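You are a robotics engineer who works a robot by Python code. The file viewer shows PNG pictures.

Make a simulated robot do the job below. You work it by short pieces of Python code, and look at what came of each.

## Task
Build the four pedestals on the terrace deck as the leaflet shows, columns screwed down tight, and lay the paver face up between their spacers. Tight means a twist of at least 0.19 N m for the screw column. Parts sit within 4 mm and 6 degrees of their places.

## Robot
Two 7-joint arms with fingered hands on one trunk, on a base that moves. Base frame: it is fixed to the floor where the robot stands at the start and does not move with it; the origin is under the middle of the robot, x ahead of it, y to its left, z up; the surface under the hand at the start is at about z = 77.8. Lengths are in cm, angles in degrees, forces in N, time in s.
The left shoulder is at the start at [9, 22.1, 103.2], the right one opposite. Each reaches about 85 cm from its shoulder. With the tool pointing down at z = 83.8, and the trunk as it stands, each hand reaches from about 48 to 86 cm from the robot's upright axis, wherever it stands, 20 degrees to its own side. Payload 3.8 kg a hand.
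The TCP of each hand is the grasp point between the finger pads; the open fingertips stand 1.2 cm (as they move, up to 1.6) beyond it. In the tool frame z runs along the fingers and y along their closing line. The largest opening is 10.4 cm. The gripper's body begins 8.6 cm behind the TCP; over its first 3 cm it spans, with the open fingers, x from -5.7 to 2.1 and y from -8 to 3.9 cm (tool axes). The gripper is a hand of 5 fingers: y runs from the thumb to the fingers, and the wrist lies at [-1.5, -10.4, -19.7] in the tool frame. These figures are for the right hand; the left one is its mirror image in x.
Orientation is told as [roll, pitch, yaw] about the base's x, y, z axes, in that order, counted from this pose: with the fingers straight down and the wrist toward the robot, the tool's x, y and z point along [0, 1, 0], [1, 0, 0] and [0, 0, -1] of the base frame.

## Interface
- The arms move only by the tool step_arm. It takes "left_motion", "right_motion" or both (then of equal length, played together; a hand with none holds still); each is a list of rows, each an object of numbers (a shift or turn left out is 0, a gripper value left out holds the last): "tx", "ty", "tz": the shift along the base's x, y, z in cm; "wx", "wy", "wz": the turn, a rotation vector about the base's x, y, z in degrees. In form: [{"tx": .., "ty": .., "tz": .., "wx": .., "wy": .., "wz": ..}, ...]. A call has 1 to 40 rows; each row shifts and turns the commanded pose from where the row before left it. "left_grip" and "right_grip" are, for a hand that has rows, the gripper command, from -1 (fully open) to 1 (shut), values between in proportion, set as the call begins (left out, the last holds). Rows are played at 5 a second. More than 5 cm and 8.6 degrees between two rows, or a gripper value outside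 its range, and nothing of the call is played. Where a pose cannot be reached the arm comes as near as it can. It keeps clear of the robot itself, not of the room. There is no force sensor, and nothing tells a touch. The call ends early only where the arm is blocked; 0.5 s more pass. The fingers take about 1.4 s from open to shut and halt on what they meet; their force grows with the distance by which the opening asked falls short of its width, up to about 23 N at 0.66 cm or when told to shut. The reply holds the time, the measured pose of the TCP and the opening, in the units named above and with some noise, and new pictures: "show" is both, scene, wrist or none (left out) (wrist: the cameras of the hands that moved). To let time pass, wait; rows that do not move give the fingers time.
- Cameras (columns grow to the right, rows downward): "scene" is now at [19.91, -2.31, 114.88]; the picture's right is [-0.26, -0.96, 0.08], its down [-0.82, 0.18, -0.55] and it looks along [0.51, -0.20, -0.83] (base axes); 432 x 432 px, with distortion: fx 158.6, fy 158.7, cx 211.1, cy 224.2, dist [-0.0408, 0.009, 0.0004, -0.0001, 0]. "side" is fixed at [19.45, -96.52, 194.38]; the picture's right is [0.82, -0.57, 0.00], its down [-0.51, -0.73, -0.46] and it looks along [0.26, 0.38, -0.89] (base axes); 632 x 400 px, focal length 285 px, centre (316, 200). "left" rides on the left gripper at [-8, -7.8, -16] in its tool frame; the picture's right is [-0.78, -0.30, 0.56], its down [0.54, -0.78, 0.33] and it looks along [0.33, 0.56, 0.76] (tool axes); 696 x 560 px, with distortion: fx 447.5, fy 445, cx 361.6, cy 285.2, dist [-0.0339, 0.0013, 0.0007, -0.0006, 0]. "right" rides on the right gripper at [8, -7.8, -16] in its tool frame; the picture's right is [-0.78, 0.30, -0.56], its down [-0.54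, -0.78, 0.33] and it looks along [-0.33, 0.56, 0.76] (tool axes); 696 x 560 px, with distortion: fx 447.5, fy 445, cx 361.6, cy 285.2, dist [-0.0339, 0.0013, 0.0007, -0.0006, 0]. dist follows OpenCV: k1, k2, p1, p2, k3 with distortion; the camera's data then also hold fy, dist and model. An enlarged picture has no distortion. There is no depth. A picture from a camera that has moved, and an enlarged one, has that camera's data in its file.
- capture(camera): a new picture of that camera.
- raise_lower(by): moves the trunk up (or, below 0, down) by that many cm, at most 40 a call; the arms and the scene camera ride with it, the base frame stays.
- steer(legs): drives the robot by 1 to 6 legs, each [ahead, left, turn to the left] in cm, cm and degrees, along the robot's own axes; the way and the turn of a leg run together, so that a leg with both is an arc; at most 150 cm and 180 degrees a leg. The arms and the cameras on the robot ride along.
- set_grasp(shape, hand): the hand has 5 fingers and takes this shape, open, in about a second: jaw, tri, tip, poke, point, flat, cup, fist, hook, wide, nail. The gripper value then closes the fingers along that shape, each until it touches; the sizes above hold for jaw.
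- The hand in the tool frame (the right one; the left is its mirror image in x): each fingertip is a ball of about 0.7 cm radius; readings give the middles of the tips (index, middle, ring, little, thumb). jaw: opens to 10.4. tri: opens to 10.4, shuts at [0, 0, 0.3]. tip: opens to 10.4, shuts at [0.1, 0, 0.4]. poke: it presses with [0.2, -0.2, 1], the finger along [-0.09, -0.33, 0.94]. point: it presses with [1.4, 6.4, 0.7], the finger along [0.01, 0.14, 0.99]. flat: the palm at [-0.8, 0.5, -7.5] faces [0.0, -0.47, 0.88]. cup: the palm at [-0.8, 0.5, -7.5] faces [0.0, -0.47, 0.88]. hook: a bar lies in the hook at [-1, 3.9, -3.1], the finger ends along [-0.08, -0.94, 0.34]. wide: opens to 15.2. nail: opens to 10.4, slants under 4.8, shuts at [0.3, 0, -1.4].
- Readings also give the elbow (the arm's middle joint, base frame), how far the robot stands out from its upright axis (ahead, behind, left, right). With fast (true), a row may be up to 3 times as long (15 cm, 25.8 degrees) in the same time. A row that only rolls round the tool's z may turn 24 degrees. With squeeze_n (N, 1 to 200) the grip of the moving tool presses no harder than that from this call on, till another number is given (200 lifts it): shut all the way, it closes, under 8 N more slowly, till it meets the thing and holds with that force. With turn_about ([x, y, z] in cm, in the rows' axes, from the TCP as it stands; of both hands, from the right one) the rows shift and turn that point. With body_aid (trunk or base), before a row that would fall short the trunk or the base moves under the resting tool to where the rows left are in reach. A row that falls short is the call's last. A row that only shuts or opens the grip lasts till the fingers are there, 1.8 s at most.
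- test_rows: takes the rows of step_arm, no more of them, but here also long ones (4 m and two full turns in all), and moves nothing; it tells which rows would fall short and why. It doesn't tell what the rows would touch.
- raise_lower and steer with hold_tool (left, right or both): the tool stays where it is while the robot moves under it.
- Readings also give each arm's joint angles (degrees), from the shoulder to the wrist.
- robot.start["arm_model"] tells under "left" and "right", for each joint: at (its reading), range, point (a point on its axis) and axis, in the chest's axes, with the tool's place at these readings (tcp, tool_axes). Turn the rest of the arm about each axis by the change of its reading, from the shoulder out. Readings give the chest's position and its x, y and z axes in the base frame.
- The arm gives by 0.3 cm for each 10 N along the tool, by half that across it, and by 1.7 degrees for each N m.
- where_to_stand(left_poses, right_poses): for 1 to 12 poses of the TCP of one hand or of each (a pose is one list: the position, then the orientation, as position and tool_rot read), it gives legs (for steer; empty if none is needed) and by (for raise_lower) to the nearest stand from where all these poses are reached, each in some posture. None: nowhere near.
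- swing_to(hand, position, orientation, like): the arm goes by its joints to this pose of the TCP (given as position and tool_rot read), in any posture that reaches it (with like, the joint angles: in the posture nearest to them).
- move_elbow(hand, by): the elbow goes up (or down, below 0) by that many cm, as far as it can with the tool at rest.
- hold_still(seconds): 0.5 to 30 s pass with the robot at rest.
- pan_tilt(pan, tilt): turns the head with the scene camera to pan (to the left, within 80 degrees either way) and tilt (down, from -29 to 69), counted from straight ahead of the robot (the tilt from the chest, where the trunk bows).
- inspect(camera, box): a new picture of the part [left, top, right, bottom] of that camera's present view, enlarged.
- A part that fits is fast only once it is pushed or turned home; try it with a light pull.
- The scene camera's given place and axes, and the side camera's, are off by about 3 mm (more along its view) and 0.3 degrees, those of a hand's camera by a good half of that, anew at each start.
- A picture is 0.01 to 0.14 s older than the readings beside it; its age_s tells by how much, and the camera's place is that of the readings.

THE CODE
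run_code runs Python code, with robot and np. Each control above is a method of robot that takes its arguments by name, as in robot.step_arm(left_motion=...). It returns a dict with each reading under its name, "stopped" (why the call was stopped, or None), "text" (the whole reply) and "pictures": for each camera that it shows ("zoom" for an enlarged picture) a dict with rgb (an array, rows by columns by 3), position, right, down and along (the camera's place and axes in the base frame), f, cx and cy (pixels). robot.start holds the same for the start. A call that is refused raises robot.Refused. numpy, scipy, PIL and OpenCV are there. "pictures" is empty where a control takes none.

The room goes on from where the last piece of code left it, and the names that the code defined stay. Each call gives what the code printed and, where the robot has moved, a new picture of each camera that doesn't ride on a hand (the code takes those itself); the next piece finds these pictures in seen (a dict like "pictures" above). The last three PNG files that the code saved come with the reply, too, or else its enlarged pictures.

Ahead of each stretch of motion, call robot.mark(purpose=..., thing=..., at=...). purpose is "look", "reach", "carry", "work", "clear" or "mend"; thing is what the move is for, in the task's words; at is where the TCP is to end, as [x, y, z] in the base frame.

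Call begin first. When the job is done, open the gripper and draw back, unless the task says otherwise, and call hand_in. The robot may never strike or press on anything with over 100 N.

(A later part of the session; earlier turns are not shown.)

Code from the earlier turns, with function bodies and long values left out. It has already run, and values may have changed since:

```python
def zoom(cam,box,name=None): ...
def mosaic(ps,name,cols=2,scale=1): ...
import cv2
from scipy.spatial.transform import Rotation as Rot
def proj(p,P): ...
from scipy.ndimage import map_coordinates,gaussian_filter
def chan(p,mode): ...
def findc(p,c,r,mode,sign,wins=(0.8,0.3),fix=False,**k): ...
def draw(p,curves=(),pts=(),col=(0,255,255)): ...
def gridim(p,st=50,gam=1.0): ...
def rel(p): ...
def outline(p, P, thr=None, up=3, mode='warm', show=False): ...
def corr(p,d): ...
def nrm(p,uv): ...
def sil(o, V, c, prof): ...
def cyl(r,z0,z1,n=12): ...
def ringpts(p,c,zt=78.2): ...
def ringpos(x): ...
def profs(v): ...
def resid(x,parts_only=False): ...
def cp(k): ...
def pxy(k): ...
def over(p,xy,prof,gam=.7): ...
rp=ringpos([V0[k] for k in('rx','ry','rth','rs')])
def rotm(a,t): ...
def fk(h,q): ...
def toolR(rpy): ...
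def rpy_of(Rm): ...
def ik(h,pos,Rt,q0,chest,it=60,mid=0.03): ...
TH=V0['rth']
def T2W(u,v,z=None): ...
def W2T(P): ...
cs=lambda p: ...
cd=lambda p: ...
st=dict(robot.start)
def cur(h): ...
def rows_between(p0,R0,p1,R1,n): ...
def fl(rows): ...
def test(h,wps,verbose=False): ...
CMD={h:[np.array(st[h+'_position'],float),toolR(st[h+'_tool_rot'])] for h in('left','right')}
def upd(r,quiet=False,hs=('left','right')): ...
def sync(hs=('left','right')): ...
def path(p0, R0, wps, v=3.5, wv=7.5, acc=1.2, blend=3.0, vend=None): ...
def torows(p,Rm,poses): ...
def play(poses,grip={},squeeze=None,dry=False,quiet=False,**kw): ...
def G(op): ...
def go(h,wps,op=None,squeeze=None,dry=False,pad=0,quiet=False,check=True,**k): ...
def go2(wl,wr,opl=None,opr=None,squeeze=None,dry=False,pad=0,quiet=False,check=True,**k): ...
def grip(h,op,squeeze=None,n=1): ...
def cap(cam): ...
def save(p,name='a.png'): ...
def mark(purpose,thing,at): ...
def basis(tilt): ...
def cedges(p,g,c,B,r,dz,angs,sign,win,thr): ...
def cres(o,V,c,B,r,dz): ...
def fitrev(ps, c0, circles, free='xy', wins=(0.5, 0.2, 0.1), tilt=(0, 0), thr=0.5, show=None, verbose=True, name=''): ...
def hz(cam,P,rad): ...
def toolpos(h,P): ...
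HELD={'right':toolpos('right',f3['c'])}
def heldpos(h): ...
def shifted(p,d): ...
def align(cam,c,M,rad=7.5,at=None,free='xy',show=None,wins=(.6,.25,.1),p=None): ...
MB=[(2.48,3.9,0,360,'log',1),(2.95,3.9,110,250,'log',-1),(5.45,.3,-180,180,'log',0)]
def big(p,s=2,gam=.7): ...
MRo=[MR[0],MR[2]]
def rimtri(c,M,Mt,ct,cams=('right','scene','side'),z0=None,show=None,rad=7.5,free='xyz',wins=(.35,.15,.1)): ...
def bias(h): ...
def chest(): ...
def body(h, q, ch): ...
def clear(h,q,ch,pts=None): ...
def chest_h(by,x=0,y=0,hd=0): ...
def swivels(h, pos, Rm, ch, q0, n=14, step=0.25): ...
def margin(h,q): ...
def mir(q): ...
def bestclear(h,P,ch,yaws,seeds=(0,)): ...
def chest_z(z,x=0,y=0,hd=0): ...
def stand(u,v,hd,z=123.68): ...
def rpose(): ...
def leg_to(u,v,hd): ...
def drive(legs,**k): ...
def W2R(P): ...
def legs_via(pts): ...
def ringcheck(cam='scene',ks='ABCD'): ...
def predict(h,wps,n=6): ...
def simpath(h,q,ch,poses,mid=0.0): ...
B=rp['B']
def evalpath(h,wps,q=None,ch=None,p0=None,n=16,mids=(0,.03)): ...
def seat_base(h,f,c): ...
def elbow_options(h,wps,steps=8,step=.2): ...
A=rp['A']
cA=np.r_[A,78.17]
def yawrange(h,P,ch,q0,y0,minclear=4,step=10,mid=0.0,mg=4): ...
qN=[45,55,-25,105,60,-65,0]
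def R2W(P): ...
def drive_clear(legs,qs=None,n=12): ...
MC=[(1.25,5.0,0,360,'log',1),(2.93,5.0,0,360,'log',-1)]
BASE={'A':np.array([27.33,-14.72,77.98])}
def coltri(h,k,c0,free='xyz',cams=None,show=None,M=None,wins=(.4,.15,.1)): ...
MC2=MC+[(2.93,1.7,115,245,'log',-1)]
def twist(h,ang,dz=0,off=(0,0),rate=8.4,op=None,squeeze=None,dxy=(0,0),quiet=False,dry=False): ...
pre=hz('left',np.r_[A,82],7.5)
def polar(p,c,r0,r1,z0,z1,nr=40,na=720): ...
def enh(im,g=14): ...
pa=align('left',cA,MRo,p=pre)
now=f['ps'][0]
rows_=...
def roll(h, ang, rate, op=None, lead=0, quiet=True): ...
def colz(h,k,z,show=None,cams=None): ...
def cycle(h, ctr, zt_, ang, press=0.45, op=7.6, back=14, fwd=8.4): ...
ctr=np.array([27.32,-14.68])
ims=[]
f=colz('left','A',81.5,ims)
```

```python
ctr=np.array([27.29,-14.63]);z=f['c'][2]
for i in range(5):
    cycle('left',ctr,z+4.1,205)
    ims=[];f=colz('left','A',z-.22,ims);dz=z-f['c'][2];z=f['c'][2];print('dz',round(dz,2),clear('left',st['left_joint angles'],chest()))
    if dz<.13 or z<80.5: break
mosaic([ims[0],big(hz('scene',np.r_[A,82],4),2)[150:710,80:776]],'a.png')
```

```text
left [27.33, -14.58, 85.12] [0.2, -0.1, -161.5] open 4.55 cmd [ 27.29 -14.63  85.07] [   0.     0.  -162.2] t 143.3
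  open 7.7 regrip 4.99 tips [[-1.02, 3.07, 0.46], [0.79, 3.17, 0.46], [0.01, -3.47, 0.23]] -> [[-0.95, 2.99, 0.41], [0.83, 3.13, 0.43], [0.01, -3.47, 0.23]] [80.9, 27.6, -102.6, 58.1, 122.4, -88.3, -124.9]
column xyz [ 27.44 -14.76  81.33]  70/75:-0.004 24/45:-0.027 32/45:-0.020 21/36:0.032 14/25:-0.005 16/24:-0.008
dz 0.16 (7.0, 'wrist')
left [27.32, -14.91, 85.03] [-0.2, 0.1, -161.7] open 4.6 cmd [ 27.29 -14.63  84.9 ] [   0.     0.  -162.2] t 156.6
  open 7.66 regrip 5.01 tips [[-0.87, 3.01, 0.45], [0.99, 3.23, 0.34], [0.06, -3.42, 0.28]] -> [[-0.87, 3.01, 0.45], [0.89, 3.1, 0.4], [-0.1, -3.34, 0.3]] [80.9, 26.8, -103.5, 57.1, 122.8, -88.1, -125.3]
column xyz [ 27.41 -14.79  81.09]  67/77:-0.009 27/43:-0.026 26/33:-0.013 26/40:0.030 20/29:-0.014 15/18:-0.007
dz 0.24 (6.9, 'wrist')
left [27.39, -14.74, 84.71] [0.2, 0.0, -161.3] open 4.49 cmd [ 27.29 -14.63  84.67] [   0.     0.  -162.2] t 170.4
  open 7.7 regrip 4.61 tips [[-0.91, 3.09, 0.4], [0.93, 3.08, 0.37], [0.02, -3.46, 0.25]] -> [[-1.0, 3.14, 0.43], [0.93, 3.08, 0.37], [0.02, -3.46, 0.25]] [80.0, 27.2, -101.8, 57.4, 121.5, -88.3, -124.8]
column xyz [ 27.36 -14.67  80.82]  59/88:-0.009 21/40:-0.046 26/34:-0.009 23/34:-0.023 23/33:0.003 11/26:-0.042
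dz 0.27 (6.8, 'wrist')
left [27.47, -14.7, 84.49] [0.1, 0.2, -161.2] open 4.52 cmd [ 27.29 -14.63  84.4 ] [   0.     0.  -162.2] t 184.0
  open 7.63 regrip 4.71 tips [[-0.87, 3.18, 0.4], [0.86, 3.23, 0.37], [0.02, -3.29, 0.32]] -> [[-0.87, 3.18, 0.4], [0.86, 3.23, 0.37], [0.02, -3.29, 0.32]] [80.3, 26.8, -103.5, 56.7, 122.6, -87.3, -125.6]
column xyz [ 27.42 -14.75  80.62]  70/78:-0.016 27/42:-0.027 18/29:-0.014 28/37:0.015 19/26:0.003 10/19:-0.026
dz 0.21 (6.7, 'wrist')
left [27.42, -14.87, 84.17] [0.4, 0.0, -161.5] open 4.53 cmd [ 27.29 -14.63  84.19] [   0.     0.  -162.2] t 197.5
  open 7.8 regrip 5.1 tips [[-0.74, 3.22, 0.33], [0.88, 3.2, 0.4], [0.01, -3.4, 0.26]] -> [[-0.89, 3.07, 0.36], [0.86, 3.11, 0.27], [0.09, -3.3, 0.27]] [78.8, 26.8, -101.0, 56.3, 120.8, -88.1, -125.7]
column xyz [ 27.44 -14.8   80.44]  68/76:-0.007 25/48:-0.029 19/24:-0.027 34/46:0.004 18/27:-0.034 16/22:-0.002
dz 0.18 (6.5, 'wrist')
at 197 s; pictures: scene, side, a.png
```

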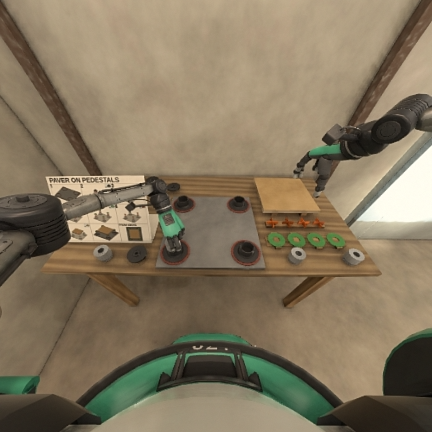

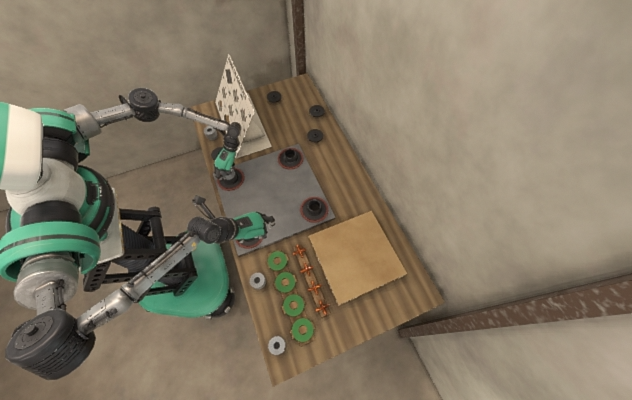

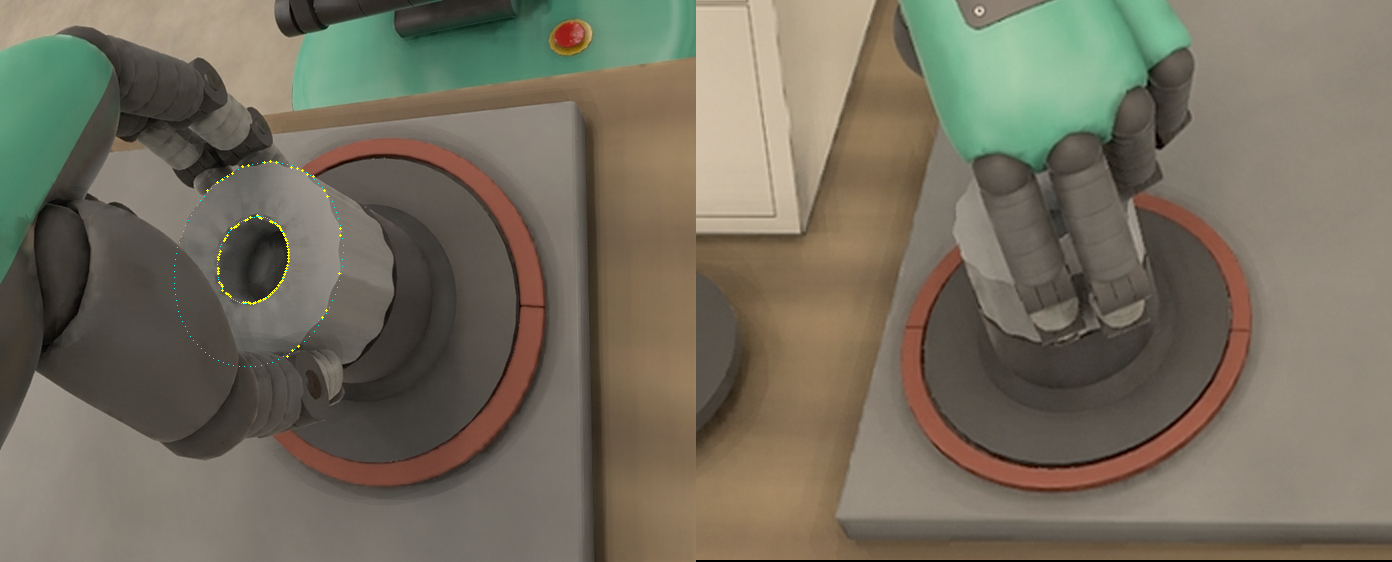

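```python
def regrip(h,ctr,zt_,ang,op=7.6,back=14):
    p0,R0_=CMD[h];zf=st[h+'_position'][2]
    play({h:[(np.r_[p0[:2],zf-.05],R0_)]*2+[(np.r_[(p0[:2]+ctr)/2,(zf+zt_)/2],R0_),(np.r_[ctr,zt_],R0_)]},{h:G(op)},check=False,quiet=True)
    roll(h,ang,back)
    play({h:[tuple(CMD[h])]},{h:1.0},check=False,quiet=True)
def stroke(h,ang,dz0,dz1,fwd=8.4):
    p0,R0_=CMD[h];n=int(np.ceil(ang/fwd))+2;w=np.ones(n);w[0]=w[-1]=.35;w[1]=w[-2]=.75;s=np.cumsum(w)/w.sum()
    play({h:[(p0+[0,0,-min(1,(i+1)/2)*dz0-t*dz1],Rot.from_euler('z',-ang*t,degrees=True).as_matrix()@R0_) for i,t in enumerate(s)]})
    print('   press',round(st[h+'_position'][2]-CMD[h][0][2],2),'lag',round((st[h+'_tool_rot'][2]-rpy_of(CMD[h][1])[2]+180)%360-180,2),[st[h+'_fingertips'][i] for i in(0,1,4)])
HB={'left':[240,230,520,455],'right':[176,230,456,455]}
def inhand(h): return zoom(h,HB[h])
regrip('left',ctr,z+4.1,205)
shots=[inhand('left')];print(st['left_position'],st['left_tool_rot'],rpy_of(CMD['left'][1]).round(1))
stroke('left',100,.6,.1);shots.append(inhand('left'));f=colz('left','A',80.35)
stroke('left',105,.1,.1);shots.append(inhand('left'));f=colz('left','A',80.3)
mosaic(shots,'a.png',2)
```

```text
[27.46, -14.68, 84.28] [0.1, 0.2, 43.5] [ 0.   0.  42.8]
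left [27.52, -14.87, 84.22] [0.3, -0.2, -55.8] open 4.6 cmd [ 27.29 -14.63  83.84] [  0.    0.  -57.2] t 208.1
   press 0.38 lag 1.4 [[-1.01, 3.19, 0.45], [1.04, 3.21, 0.44], [0.13, -3.33, 0.33]]
column xyz [ 27.49 -14.86  80.37]  74/82:-0.012 23/45:-0.031 67/72:-0.004 35/46:-0.012 57/64:-0.004 42/51:-0.020
left [27.46, -15.0, 84.1] [0.3, 0.1, -160.5] open 4.59 cmd [ 27.29 -14.63  83.64] [   0.     0.  -162.2] t 211.4
   press 0.46 lag 1.7 [[-1.01, 3.19, 0.45], [0.98, 3.1, 0.23], [0.0, -3.32, 0.3]]
column xyz [ 27.41 -14.76  80.44]  55/79:-0.012 18/40:-0.046 19/21:-0.007 29/44:-0.037 29/36:-0.008 16/24:-0.014
at 212 s; pictures: scene, side, a.png
```

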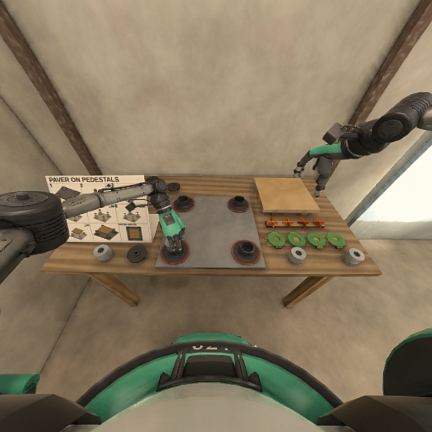

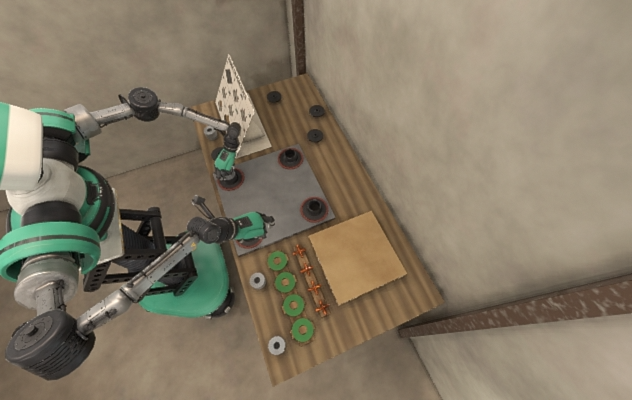

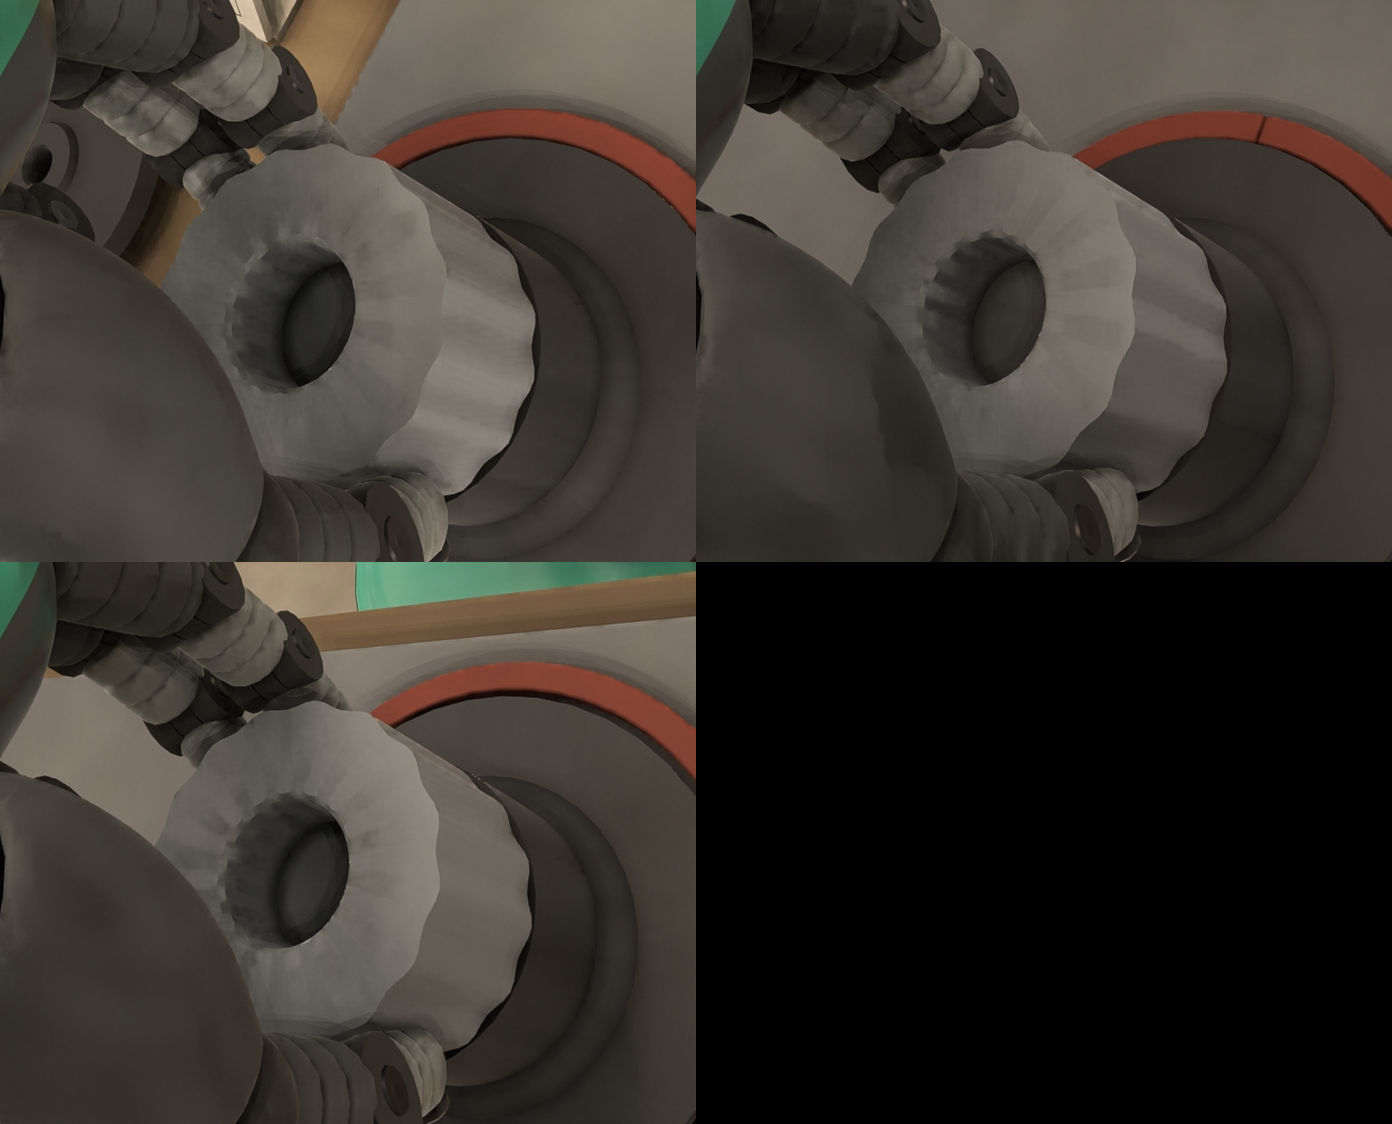

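```python
mark('clear','screw column',list(A)+[92])
def release(h,op=8.4):
    p0,R0_=CMD[h];zf=st[h+'_position'][2];y0=st[h+'_tool_rot'][2]
    play({h:[(np.r_[p0[:2],(p0[2]+zf)/2],R0_)]+[(np.r_[p0[:2],zf],R0_)]*3},{h:G(op)},check=False)
    print('   wrist sprang back by',round(y0-st[h+'_tool_rot'][2],2))
release('left')
p=hz('left',np.r_[A,82],3.5)
save(big(p,1),'a.png')
qn=np.array(st['right_joint angles']);ch=chest()
c3=np.array([14.1,-64.38]);print(qn,CMD['right'][0])
for y in(-20,10,40):
    qe,e,J=ik('right',list(c3)+[92],toolR([0,0,TH+y]),qN,ch,it=100);print(y,qe.round(),e,J[3].round())
    print([ (ch[1]@fk('right',qn+(qe-qn)*t)[0]+ch[0]).round().tolist() for t in np.linspace(0,1,7)])
o=simpath('right',qn,ch,path(*CMD['right'],[list(c3)+[88,0,0,TH+10],list(c3)+[80.5],list(c3)+[90],list(B)+[88,0,0,TH+140],list(B)+[86,0,0,TH+40],list(B)+[86,0,0,TH-60]])[0](24))
for x in o[::2]: print(x[0].round(),round(x[1],1),x[2][3].round())
```

```text
left [27.31, -14.77, 83.86] [-0.2, 0.2, -161.2] open 8.48 cmd [ 27.29 -14.63  84.1 ] [   0.     0.  -162.2] t 212.8
   wrist sprang back by 0.7
[-24.  119.5  26.  110.7  94.5 -43.4  31. ] [ 22.57 -59.09 110.09]
-20 [  3.  76. -14. 123.  37. -67.  64.] 0.0007288963932524034 [-27. -71. 115.]
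[[23.0, -59.0, 110.0], [20.0, -64.0, 107.0], [17.0, -67.0, 104.0], [15.0, -69.0, 100.0], [14.0, -68.0, 97.0], [14.0, -67.0, 94.0], [14.0, -64.0, 92.0]]
10 [ -7.  92. -11. 118.  62. -36.  32.] 0.0007519276529689312 [-27. -72. 123.]
[[23.0, -59.0, 110.0], [21.0, -62.0, 107.0], [20.0, -65.0, 105.0], [18.0, -66.0, 101.0], [16.0, -66.0, 98.0], [15.0, -66.0, 95.0], [14.0, -64.0, 92.0]]
40 [  2.  82. -12. 106.  96. -46. -30.] 0.0009566517966930546 [-27. -71. 118.]
[[23.0, -59.0, 110.0], [21.0, -63.0, 108.0], [19.0, -66.0, 105.0], [17.0, -68.0, 102.0], [15.0, -68.0, 99.0], [14.0, -67.0, 95.0], [14.0, -64.0, 92.0]]
[-24. 116.  22. 113.  89. -41.  33.] 0.0 [-20. -70. 135.]
[-32. 103.   9. 116.  59. -28.  44.] 0.0 [-23. -72. 127.]
[-47. 103.  15. 113.  48. -23.  52.] 0.0 [-22. -72. 126.]
[-46. 109.  18. 109. 109. -19. -24.] 0.0 [-20. -71. 128.]
[-62. 123.  32.  96. 151. -36. -84.] 0.0 [-12. -69. 128.]
[ -65.  144.   30.   86.  164.  -52. -113.] 1.4 [ -3. -63. 130.]
[ -65.  144.   35.   90.  157.  -52. -121.] 4.7 [ -3. -63. 130.]
[-65. 145.  31.  93. 164. -34. -95.] 1.7 [ -3. -63. 130.]
[-62. 143.  26. 103. 164.  -6. -67.] 0.0 [ -4. -63. 131.]
[-60. 143.  19. 114. 164.  22. -39.] 3.7 [ -5. -64. 131.]
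[-62. 143.  15. 118. 164.  38. -12.] 9.5 [ -5. -64. 130.]
[-61. 143.  10. 118. 164.  36.  20.] 16.1 [ -5. -64. 131.]
at 213 s; pictures: scene, side, a.png
```

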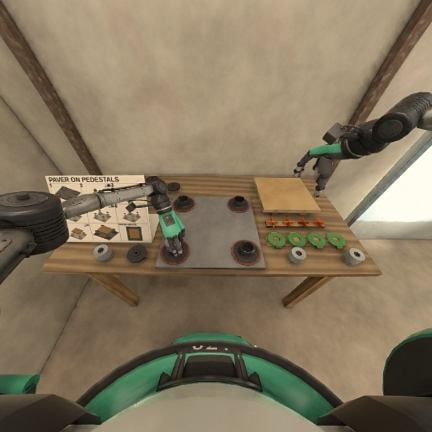

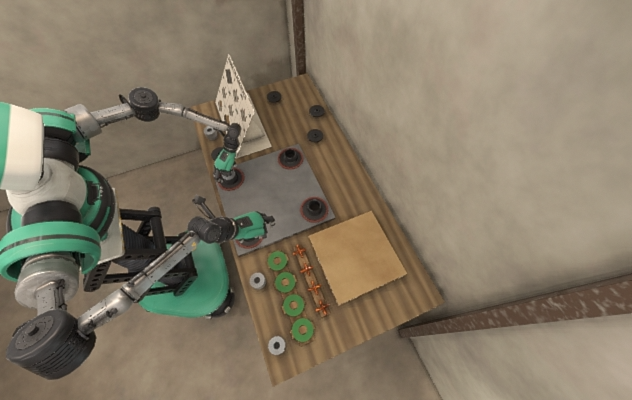

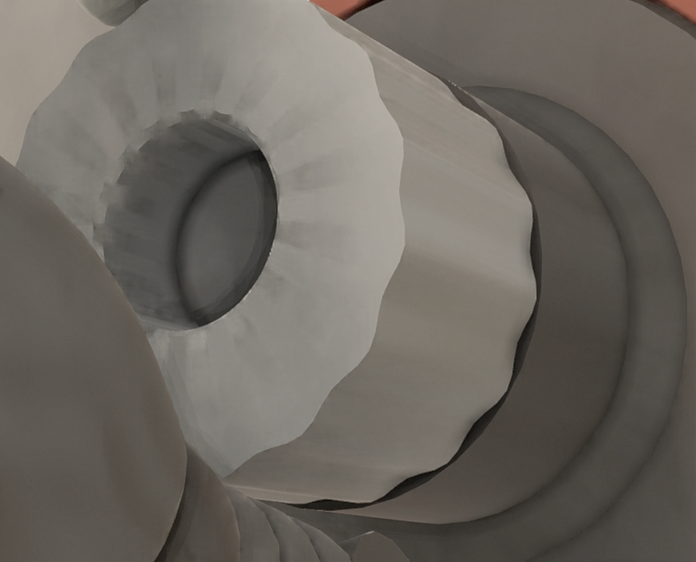

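```python
def bestrange(h,k,ch,y0s,seeds):
    best=(0,None)
    for y0 in y0s:
        for sd in seeds:
            q,e,J=ik(h,list(rp[k])+[85],toolR([0,0,TH+y0]),sd,ch,it=100)
            if e>.1 or clear(h,q,ch)[0]<4: continue
            r_=yawrange(h,list(rp[k])+[85],ch,sd,y0)
            if r_ and r_[1][0]-r_[0][0]>best[0]: best=(r_[1][0]-r_[0][0],r_,q.round().tolist())
    return best
for u,v,hd in[(-46.6,33,-74),(-46.6,15,-74),(-47,0,-50),(-47,-15,-40),(-47,-15,-74)]:
    ch=stand(u,v,hd)
    for k in'DC': print('left',u,v,hd,k,bestrange('left',k,ch,(-150,-110,-60,0,40),([80,60,-90,100,65,-55,0],qN)))
for u,v,hd in[(-47,10,45),(-47,0,40),(-47,20,60),(-47,5,60)]:
    ch=stand(u,v,hd)
    for k in'DC': print('right',u,v,hd,k,bestrange('right',k,ch,(40,90),([80,60,-90,100,65,-55,0],qN)))
    for k,z in(('c1',80.4),('h4',78.1),('h1',78.1),('c4',80.4),('c3',80.4)):
        print('    ',k,[y for y in range(-120,181,30) if (lambda r_:r_[1]<.1 and margin('right',r_[0])>4 and clear('right',r_[0],ch)[0]>3)(ik('right',pxy(k)+[z],toolR([0,0,TH+y]),qN,ch,it=100))])
```

```text
left -46.6 33 -74 D (100, [(-220, 'j7'), (-120, 'leaf')], [66.0, 84.0, -95.0, 64.0, 141.0, -72.0, -116.0])
left -46.6 33 -74 C (90, [(-90, 'reach'), (0, 'reach')], [70.0, 51.0, -84.0, 53.0, 70.0, -36.0, 25.0])
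left -46.6 15 -74 D (90, [(-210, 'j7'), (-120, 'leaf')], [79.0, 107.0, -116.0, 74.0, 142.0, -74.0, -131.0])
left -46.6 15 -74 C (250, [(-160, 'reach'), (90, 'reach')], [66.0, 60.0, -83.0, 36.0, 132.0, -80.0, -111.0])
left -47 0 -50 D (110, [(0, 'leaf'), (110, 'j7')], [67.0, 111.0, -105.0, 115.0, 29.0, -40.0, 95.0])
left -47 0 -50 C (260, [(-150, 'str'), (110, 'reach')], [71.0, 42.0, -82.0, 33.0, 121.0, -87.0, -116.0])
left -47 -15 -40 D (140, [(0, 'leaf'), (140, 'j7')], [68.0, 111.0, -106.0, 103.0, 42.0, -24.0, 71.0])
left -47 -15 -40 C (290, [(-200, 'reach'), (90, 'j6')], [70.0, 50.0, -84.0, 43.0, 121.0, -90.0, -122.0])
left -47 -15 -74 D (150, [(20, 'j2'), (170, 'reach')], [49.0, 133.0, -128.0, 106.0, 25.0, -26.0, 147.0])
left -47 -15 -74 C (400, [(-350, 'j5'), (50, 'j3')], [49.0, 123.0, -107.0, 108.0, 47.0, 9.0, 46.0])
right -47 10 45 D (180, [(20, 'leaf'), (200, 'j7')], [64.0, 81.0, -90.0, 103.0, 47.0, -35.0, 51.0])
right -47 10 45 C (150, [(20, 'j5'), (170, 'j7')], [82.0, 101.0, -117.0, 69.0, 152.0, -59.0, -108.0])
     c1 [30, 60, 90, 120, 150]
     h4 [90, 120]
     h1 []
     c4 [-30]
     c3 [-90, 120]
right -47 0 40 D (110, [(20, 'leaf'), (130, 'reach')], [68.0, 56.0, -86.0, 88.0, 47.0, -44.0, 50.0])
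right -47 0 40 C (230, [(-70, 'j6'), (160, 'j6')], [-16.0, 73.0, 6.0, 78.0, 115.0, -61.0, -80.0])
     c1 [60, 90, 120]
     h4 [90, 120]
     h1 []
     c4 [-90, 30, 60]
     c3 [-90, 60, 90, 120, 150]
right -47 20 60 D (240, [(20, 'leaf'), (260, 'leaf')], [67.0, 116.0, -108.0, 112.0, 43.0, -15.0, 54.0])
right -47 20 60 C (170, [(-60, 'j5'), (110, 'str')], [24.0, 111.0, -122.0, 77.0, 68.0, 51.0, 46.0])
     c1 [-120, 30, 60, 90, 120, 150]
     h4 [90, 120]
     h1 [-30, 0, 60]
     c4 []
     c3 [-90, 0]
right -47 5 60 D (200, [(20, 'leaf'), (220, 'reach')], [68.0, 92.0, -97.0, 91.0, 130.0, -31.0, -61.0])
right -47 5 60 C (320, [(10, 'j2'), (330, 'j5')], [46.0, 123.0, -110.0, 101.0, 51.0, 15.0, 48.0])
     c1 [30, 60, 90, 120, 150]
     h4 [90, 120]
     h1 [0, 30]
     c4 [-90]
     c3 [0]
at 213 s; pictures: none, as the robot has not moved
```

```python
p0=CMD['left'][0]
wps=[p0+[0,0,7],list(R2W([40,30,101]))+[0,0,TH-45]]
print(evalpath('left',wps))
go('left',wps,blend=5,v=4)
ch=chest();best=None
for q,J in swivels('right',list(c3)+[86],toolR([0,0,TH+10]),ch,qN,n=8,step=.25):
    o=simpath('right',q,ch,path(list(c3)+[86],toolR([0,0,TH+10]),[list(c3)+[80.5],list(c3)+[90],list(B)+[88,0,0,TH+145],list(B)+[86,0,0,TH+45],list(B)+[86,0,0,TH-60]])[0](36))
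    print(q.round(),J[3].round(),'err',round(max(x[1] for x in o),1),'marg',round(min(margin('right',x[0]) for x in o)),o[-1][0].round())
print(st['left_joint angles'])
save(big(hz('scene',np.r_[A,82],4),2)[150:710,80:776])
f=colz('left','A',80.4,cams=('scene','side'));fitrev(f['ps'],f['c'],MC2,'xyzt')
```

```text
[((8.0, 'wrist'), 'at', [27.0, -15.0, 87.0], 'err', np.float64(0.0), 'end elbow', [-8.0, 29.0, 123.0], (18.7, 'hand'), 'marg', 21), ((8.0, 'wrist'), 'at', [27.0, -15.0, 87.0], 'err', np.float64(0.0), 'end elbow', [-8.0, 29.0, 124.0], (18.7, 'hand'), 'marg', 21)]
left [23.7, 0.62, 100.75] [0.0, -0.2, -56.2] open 8.43 cmd [ 23.5    0.91 101.  ] [  0.    0.  -57.2] t 217.3
[ -3.  77. -16. 112.  53. -39.  25.] [-27. -71. 116.] err 0.0 marg 3 [  24.   11.  -36.  101.  -18. -112.   85.]
[ -8.  71.  -8. 112.  52. -44.  20.] [-28. -69. 113.] err 0.0 marg 4 [  23.   10.  -35.  101.  -19. -111.   84.]
[-10.  62.  -2. 112.  51. -50.  14.] [-29. -68. 110.] err 0.0 marg 4 [  22.    9.  -33.  101.  -22. -111.   83.]
[-10.  53.   3. 112.  48. -56.   7.] [-29. -65. 106.] err 0.0 marg 5 [  20.    6.  -30.  101.  -25. -110.   80.]
[ -8.  44.   8. 112.  45. -62.   0.] [-29. -62. 103.] err 0.0 marg 5 [  18.    2.  -27.  101.  -31. -108.   76.]
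[ -6.  34.  12. 112.  41. -68.  -7.] [-28. -59. 100.] err 0.0 marg 3 [  15.   -4.  -23.  101.  -37. -105.   71.]
[ -4.  25.  16. 112.  37. -73. -14.] [-27. -55.  97.] err 0.0 marg 1 [  13.  -10.  -18.  101.  -44. -101.   66.]
[ -1.  16.  20. 112.  32. -78. -21.] [-25. -52.  96.] err 0.0 marg 0 [  13.  -11.  -18.  101.  -44. -100.   66.]
[  3.   8.  25. 112.  26. -82. -28.] [-22. -48.  95.] err 0.0 marg 2 [  15.   -6.  -21.  101.  -39. -104.   70.]
[  4.  81. -26. 112.  53. -36.  29.] [-27. -71. 117.] err 0.0 marg 3 [  25.   13.  -38.  101.  -15. -112.   88.]
[ 13.  83. -37. 112.  53. -35.  31.] [-26. -71. 119.] err 0.0 marg 2 [  28.   16.  -41.  101.  -10. -113.   91.]
[ 23.  84. -47. 112.  53. -33.  33.] [-26. -71. 119.] err 0.0 marg 1 [  31.   20.  -46.  101.   -4. -114.   96.]
[ 33.  85. -57. 112.  52. -33.  34.] [-26. -72. 120.] err 0.0 marg 1 [  36.   24.  -52.  101.    4. -114.  102.]
[ 42.  85. -68. 112.  52. -32.  35.] [-25. -72. 120.] err 0.0 marg 2 [  42.   27.  -60.  101.   12. -113.  109.]
[ 52.  85. -78. 112.  52. -31.  36.] [-25. -72. 121.] err 0.0 marg 4 [  49.   30.  -68.  101.   20. -111.  115.]
[ 62.  86. -88. 112.  52. -31.  37.] [-25. -72. 121.] err 0.0 marg 6 [  57.   32.  -77.  101.   28. -109.  121.]
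[ 72.  85. -99. 112.  52. -30.  38.] [-25. -72. 121.] err 0.0 marg 9 [  65.   33.  -87.  101.   35. -106.  127.]
[93.7, 94.1, -95.8, 122.9, 99.4, -49.9, -20.5]
column xyz [ 27.44 -14.8   80.34]  89/89:-0.002 60/74:-0.009 89/89:-0.012 70/76:-0.006
 xyzt [ 27.44 -14.84  80.34] [-0.4  0.1] 88/88:-0.002 63/76:-0.014 26/30:-0.032 89/89:-0.011 72/78:-0.002 28/30:-0.010
at 217 s; pictures: scene, side, a.png
```

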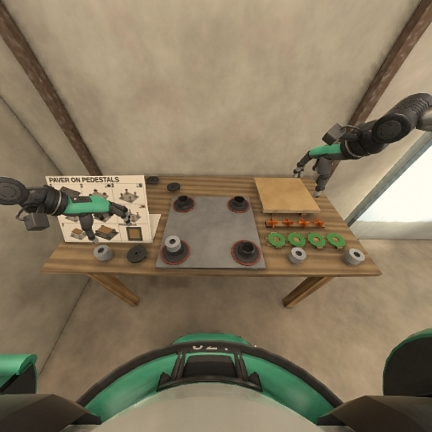

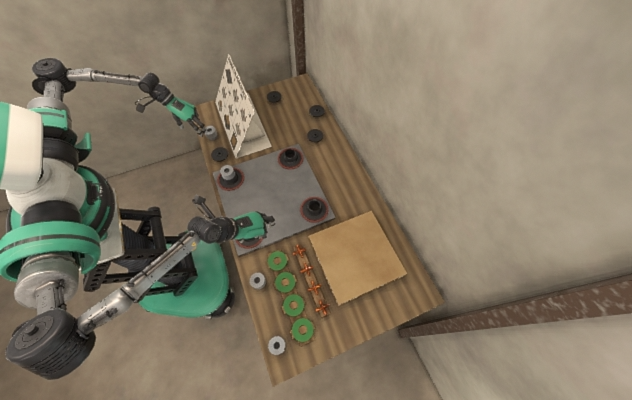

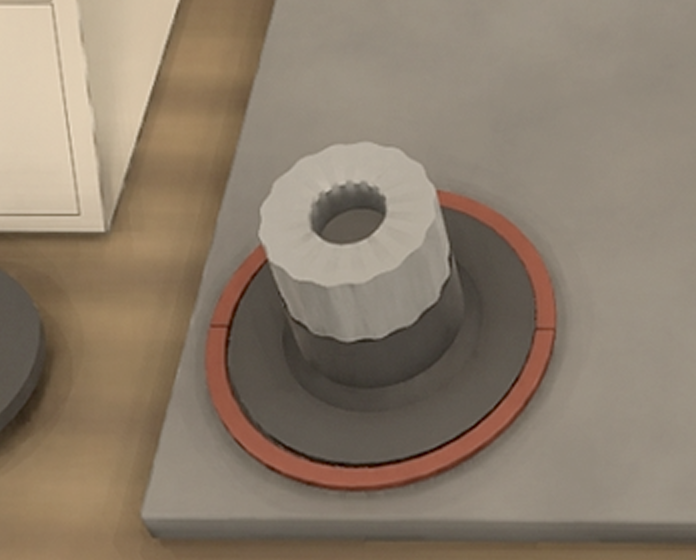

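```python
sync(('left',))
y=TH+25
qe,e,J=ik('right',list(c3)+[90],toolR([0,0,y]),[62,80,-85,110,60,-35,20],ch,mid=0);print(qe.round(),e,J[3].round())
qn=np.array(st['right_joint angles']);P_=np.array([ch[1]@fk('right',qn+(qe-qn)*t)[0]+ch[0] for t in np.linspace(0,1,9)]);print(P_.round())
assert P_[:,2].min()>87
mark('reach','screw column',list(c3)+[80.5])
r=upd(robot.swing_to(hand='right',position=[float(c3[0]),float(c3[1]),90.],orientation=[0,0,float(y)],like=[float(a) for a in qe]),hs=('right',))
CMD['right']=[np.array(list(c3)+[90.]),toolR([0,0,y])];print(st['right_joint angles'],st['right_elbow'])
ims=[];c=np.r_[c3,76.3];p=hz('right',c+[0,0,3],4.5)
f1=fitrev(p,c,MC,'xy',show=ims);f2=fitrev(p,f1['c'],MC,'xyz')
mosaic(ims+[cap('right')],'a.png')
```

```text
[ 64.  88. -84. 111.  82. -32.  -1.] 7.754143551834645e-09 [-26. -72. 122.]
[[ 23. -59. 110.]
 [ 20. -65. 109.]
 [ 18. -69. 107.]
 [ 16. -72. 105.]
 [ 14. -73. 102.]
 [ 13. -72.  98.]
 [ 13. -70.  95.]
 [ 14. -67.  92.]
 [ 14. -64.  90.]]
right [14.08, -64.41, 89.99] [0.2, 0.1, 12.9] open 8.57 cmd [ 22.57 -59.09 110.09] [ 0.  -0.1 -1.4] t 220.8
[44.1, 88.6, -62.7, 111.0, 81.9, -32.9, -1.6] [-26.0, -71.85, 121.56]
 xy [ 14.17 -64.58  76.3 ]  72/82:-0.007 57/81:-0.015
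 xyz [ 14.23 -64.62  76.12]  70/79:-0.001 59/87:0.001
at 221 s; pictures: scene, side, a.png
```

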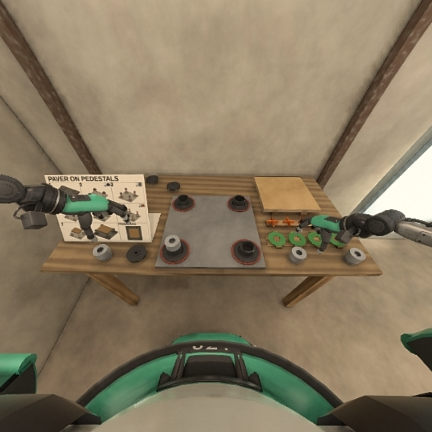

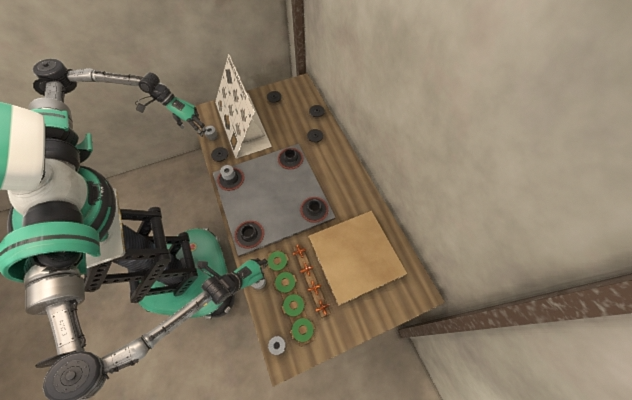

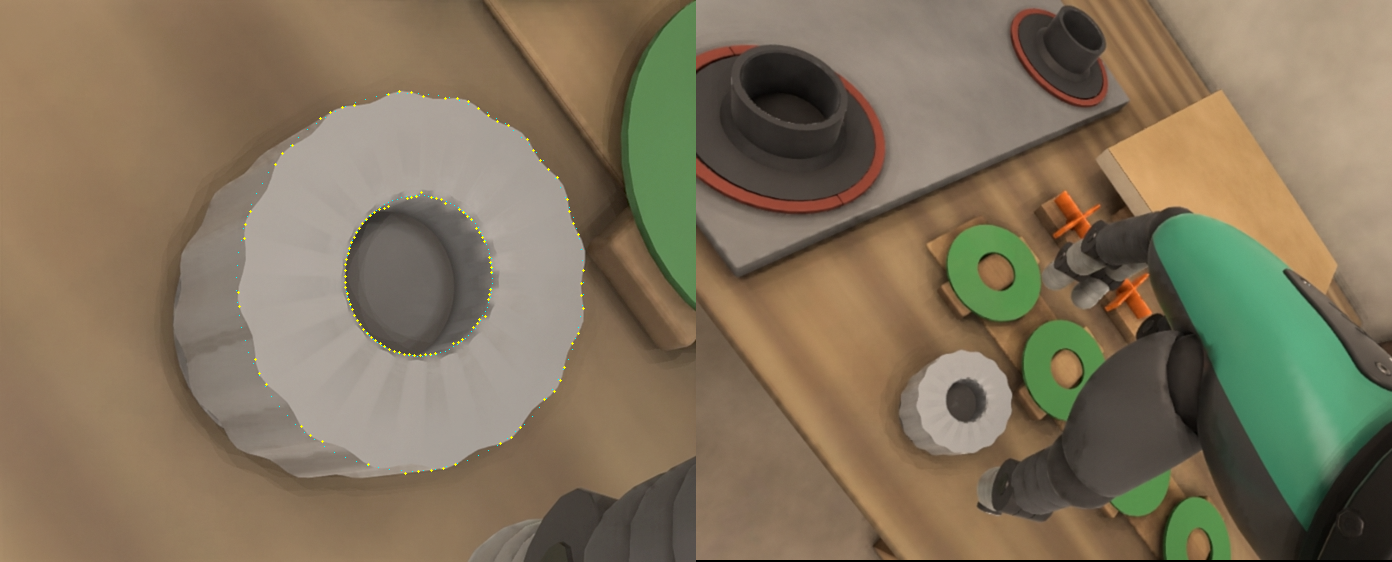

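```python
SH=[T2W(-7.9,v) for v in(-30.5,-40.1,-49.7,-59.3)];SP=[T2W(2.1,v) for v in(-30.9,-38.9,-46.9,-54.9)]
Zsh=hz('right',np.r_[SH[0],77],6);Zsp=hz('right',np.r_[SP[0],78],4);Zpv=hz('right',T2W(8,-28,79),5)
mosaic([big(Zsh,1),big(Zsp,1)],'b.png')
c=np.array([14.15,-64.5,76.3])
go('right',[np.r_[c[:2],80.45]],v=3)
grip('right',0,squeeze=200)
p=hz('right',c+[0,0,3],4.5);f3=fitrev(p,c,MC,'xy');HELD['right']=toolpos('right',f3['c']);print(HELD)
y=TH+148;o=toolR([0,0,y])@HELD['right'];p0=CMD['right'][0]
wps=[list(p0+[0,0,8])+[0,0,TH+45],[B[0]-o[0]-1,B[1]-o[1]-3,89.5,0,0,y-15],[B[0]-o[0],B[1]-o[1],86.9,0,0,y]]
print(evalpath('right',wps));print(test('right',wps+[wps[-1][:2]+[85.5,0,0,y-k] for k in(0,70,140,205)]))
mark('carry','screw column',list(B)+[86])
go('right',wps,blend=5,v=4,acc=.9,wv=8.3)
ims=[];f=coltri('right','B',heldpos('right'));f=fitrev(f['ps'],f['c'],MC2,'xyzt',wins=(.25,.12,.1),show=ims);print(toolpos('right',f['c']),st['right_joint angles'])
fb=fitrev(f['ps'],np.r_[B,77.98],MB[:2],'xy')
mosaic(ims,'a.png')
```

```text
right [14.08, -64.61, 80.49] [0.2, 0.1, 12.9] open 8.57 cmd [ 14.15 -64.5   80.45] [ 0.   0.  12.8] t 223.1
right [14.08, -64.6, 80.49] [0.2, 0.2, 12.9] open 5.08 cmd [ 14.15 -64.5   80.45] [ 0.   0.  12.8] t 225.0
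 tips [[0.93, 3.09, 0.38], [-0.86, 3.15, 0.37], [-2.51, -0.71, -5.55], [-3.67, -0.84, -6.33], [-0.06, -3.57, 0.26]]
 xy [ 13.91 -64.57  76.3 ]  70/81:-0.005 34/56:-0.028
{'right': array([ 0.04983815, -0.14807619,  4.19074191]), 'left': array([ 0.0678198 , -0.33569976,  4.32170517])}
[((37.3, 'hand'), 'at', [21.0, -44.0, 87.0], 'err', np.float64(0.0), 'end elbow', [-2.0, -59.0, 111.0], (37.3, 'hand'), 'marg', 15), ((37.3, 'hand'), 'at', [21.0, -44.0, 87.0], 'err', np.float64(0.0), 'end elbow', [-2.0, -59.0, 111.0], (37.3, 'hand'), 'marg', 14)]
every row is in reach
right [21.04, -44.4, 86.92] [0.0, 0.2, 135.8] open 4.54 cmd [ 20.88 -44.33  86.9 ] [  0.    0.  135.8] t 229.4
align right xy [ 21.16 -44.65  78.17]  19/22:0.015 43/43:0.004
align scene xy [ 20.92 -44.57  78.17]  26/28:0.005 43/43:0.005
align side xy [ 20.95 -44.51  78.17]  16/17:0.004 43/43:0.001
JOINT xyz [ 20.95 -44.43  82.78]  76/85:-0.018 22/40:-0.028 35/50:0.033 17/32:0.010 38/47:0.014 23/34:-0.006
 xyzt [ 21.06 -44.53  82.78] [-0.9 -1.5] 74/83:-0.014 21/36:-0.019 13/22:-0.021 37/48:0.020 12/28:-0.004 13/18:-0.004 38/47:0.021 24/35:-0.001 7/11:-0.004
[ 0.07476621 -0.08927338  4.14532048] [65.7, 28.8, -70.3, 63.0, 99.0, -100.1, -115.0]
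 xy [ 20.94 -44.58  77.98]  37/44:0.009 2/4:0.046 35/46:0.018 9/11:-0.042 30/40:-0.021 1/4:0.018
at 229 s; pictures: scene, side, b.png, a.png
```

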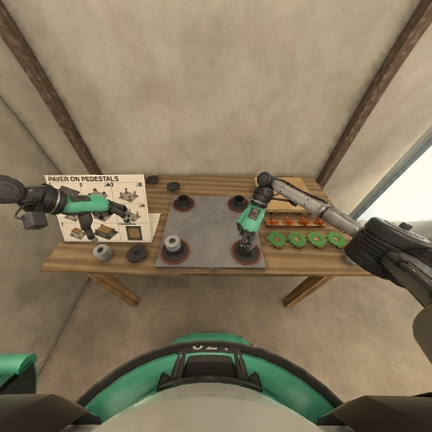

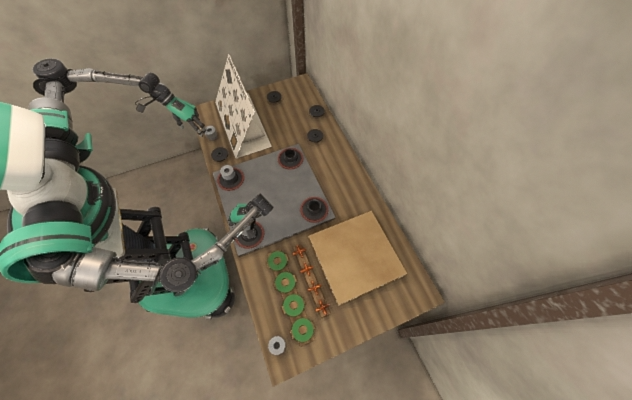

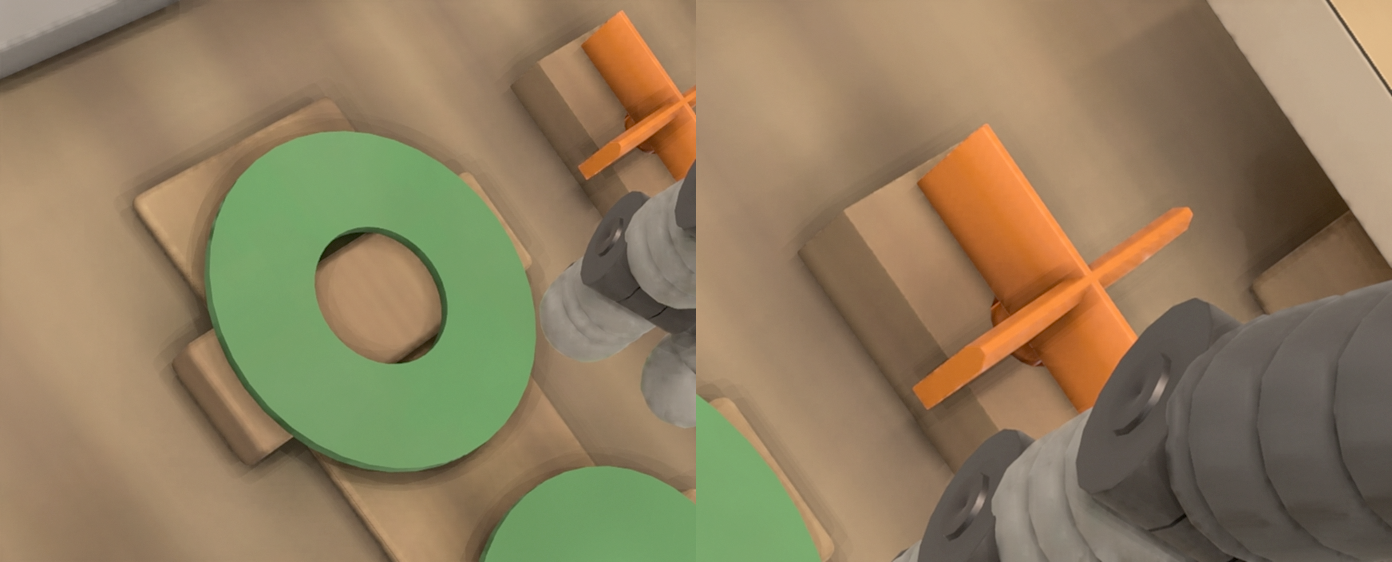

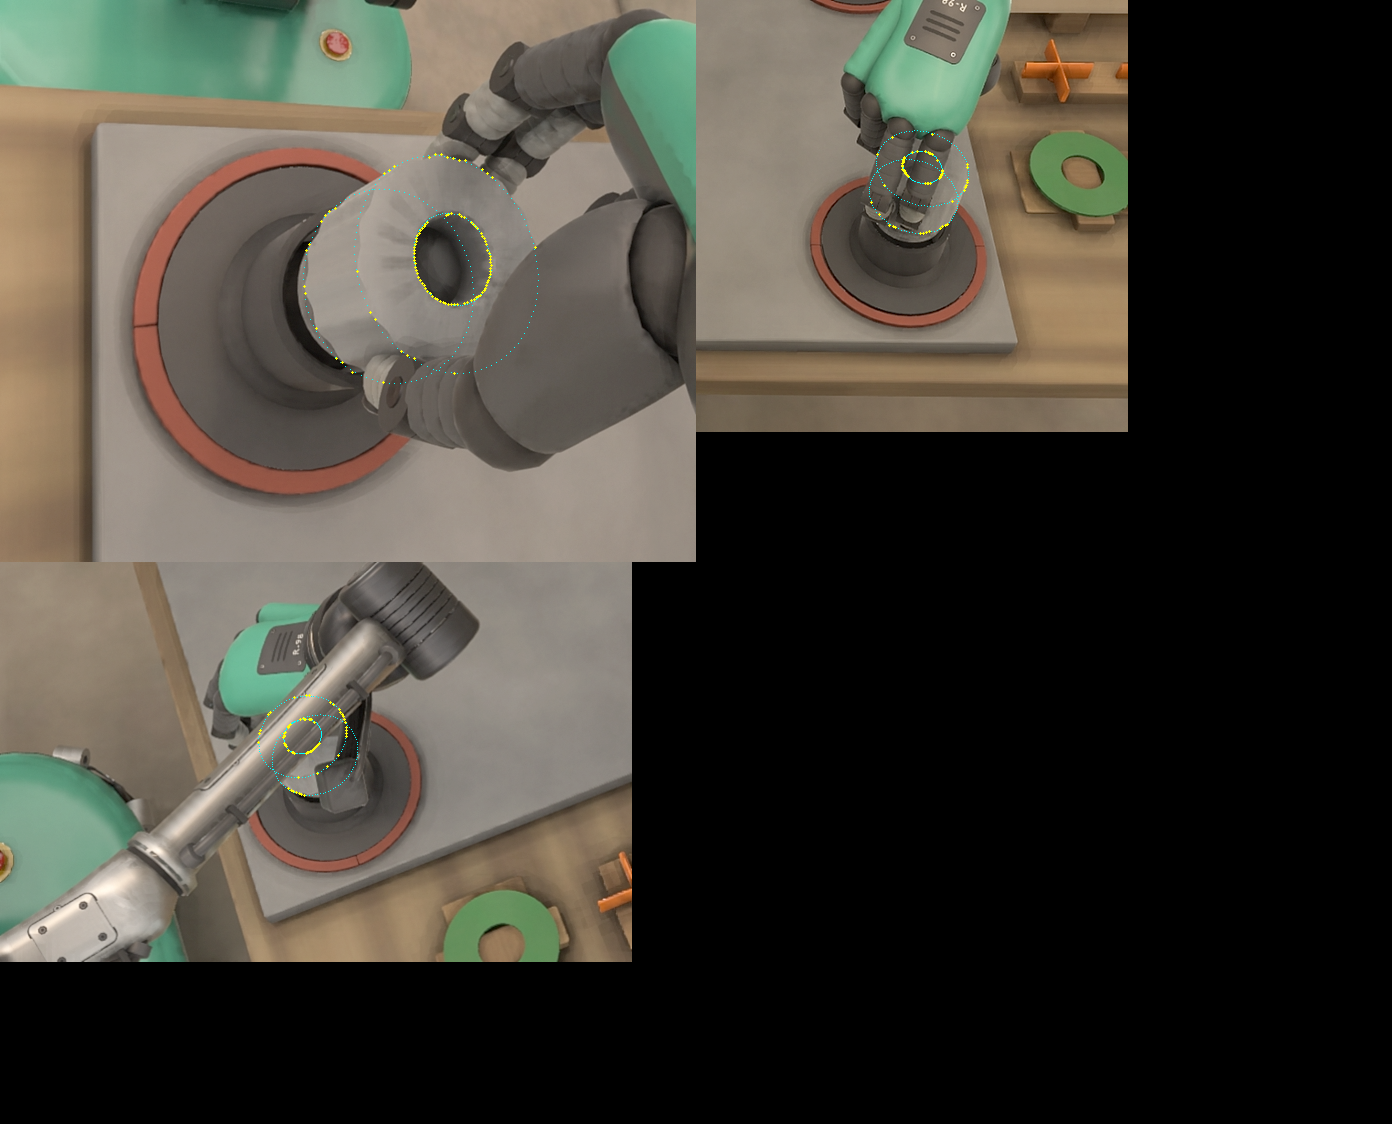

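```python
def col_hand(h,k):
    ct=np.r_[rp[k],78.17];c0=heldpos(h);p=align(h,ct,MRo,at=ct+[0,0,4.5],rad=8)
    f=fitrev(p,c0,MC,'xy',name='column');f2=fitrev(p,f['c'],MC2,'xyt',wins=(.2,.1),name='with tilt')
    fb=fitrev(p,np.r_[rp[k],77.98],[(5.45,.3,0,360,'log',0),(2.48,3.9,120,240,'log',1)],'xy',wins=(.2,.1),name='base')
    return f,f2,fb
f,f2,fb=col_hand('right','B')
d=np.array([20.97,-44.55])-(f['c'][:2]+f2['c'][:2])/2;print(d)
p0=CMD['right'][0]
go('right',[p0+[d[0],d[1],-.3],p0+[d[0],d[1],-1.25]],v=.6,acc=.4,blend=.15)
mark('work','screw column',list(B)+[85.5])
twist('right',-205,-.2,(.05,-.12))
ims=[];f=colz('right','B',81.75,ims);print(toolpos('right',f['c']),st['right_joint angles'])
mosaic([ims[0],big(hz('scene',np.r_[B,82],4),2)[150:710,80:776]],'a.png')
```

```text
align right xy [ 21.16 -44.65  78.17]  20/24:0.014 43/43:0.004
column xy [ 20.93 -44.4   82.73]  77/87:-0.014 25/38:-0.026
with tilt xyt [ 20.99 -44.54  82.73] [-1.4 -0.5] 78/85:-0.005 27/46:-0.008 12/22:-0.030
base xy [ 20.94 -44.6   77.98]  43/66:0.032 29/30:-0.014
[ 0.0099658  -0.07990183]
right [20.99, -44.38, 86.14] [-0.2, 0.3, 135.8] open 4.54 cmd [ 20.89 -44.41  85.65] [  0.    0.  135.8] t 230.5
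right [20.87, -44.69, 85.82] [0.3, -0.2, -69.0] open 4.49 cmd [ 20.94 -44.66  85.45] [  0.    0.  -69.2] t 236.2
column xyz [ 20.94 -44.37  81.73]  67/83:-0.010 24/47:-0.023 52/62:-0.010 11/19:-0.008 26/34:-0.020 11/23:-0.010
[ 0.15699904 -0.2869315   4.0867357 ] [38.8, 27.0, -56.0, 102.2, 7.5, -111.5, 103.2]
at 236 s; pictures: scene, side, a.png
```

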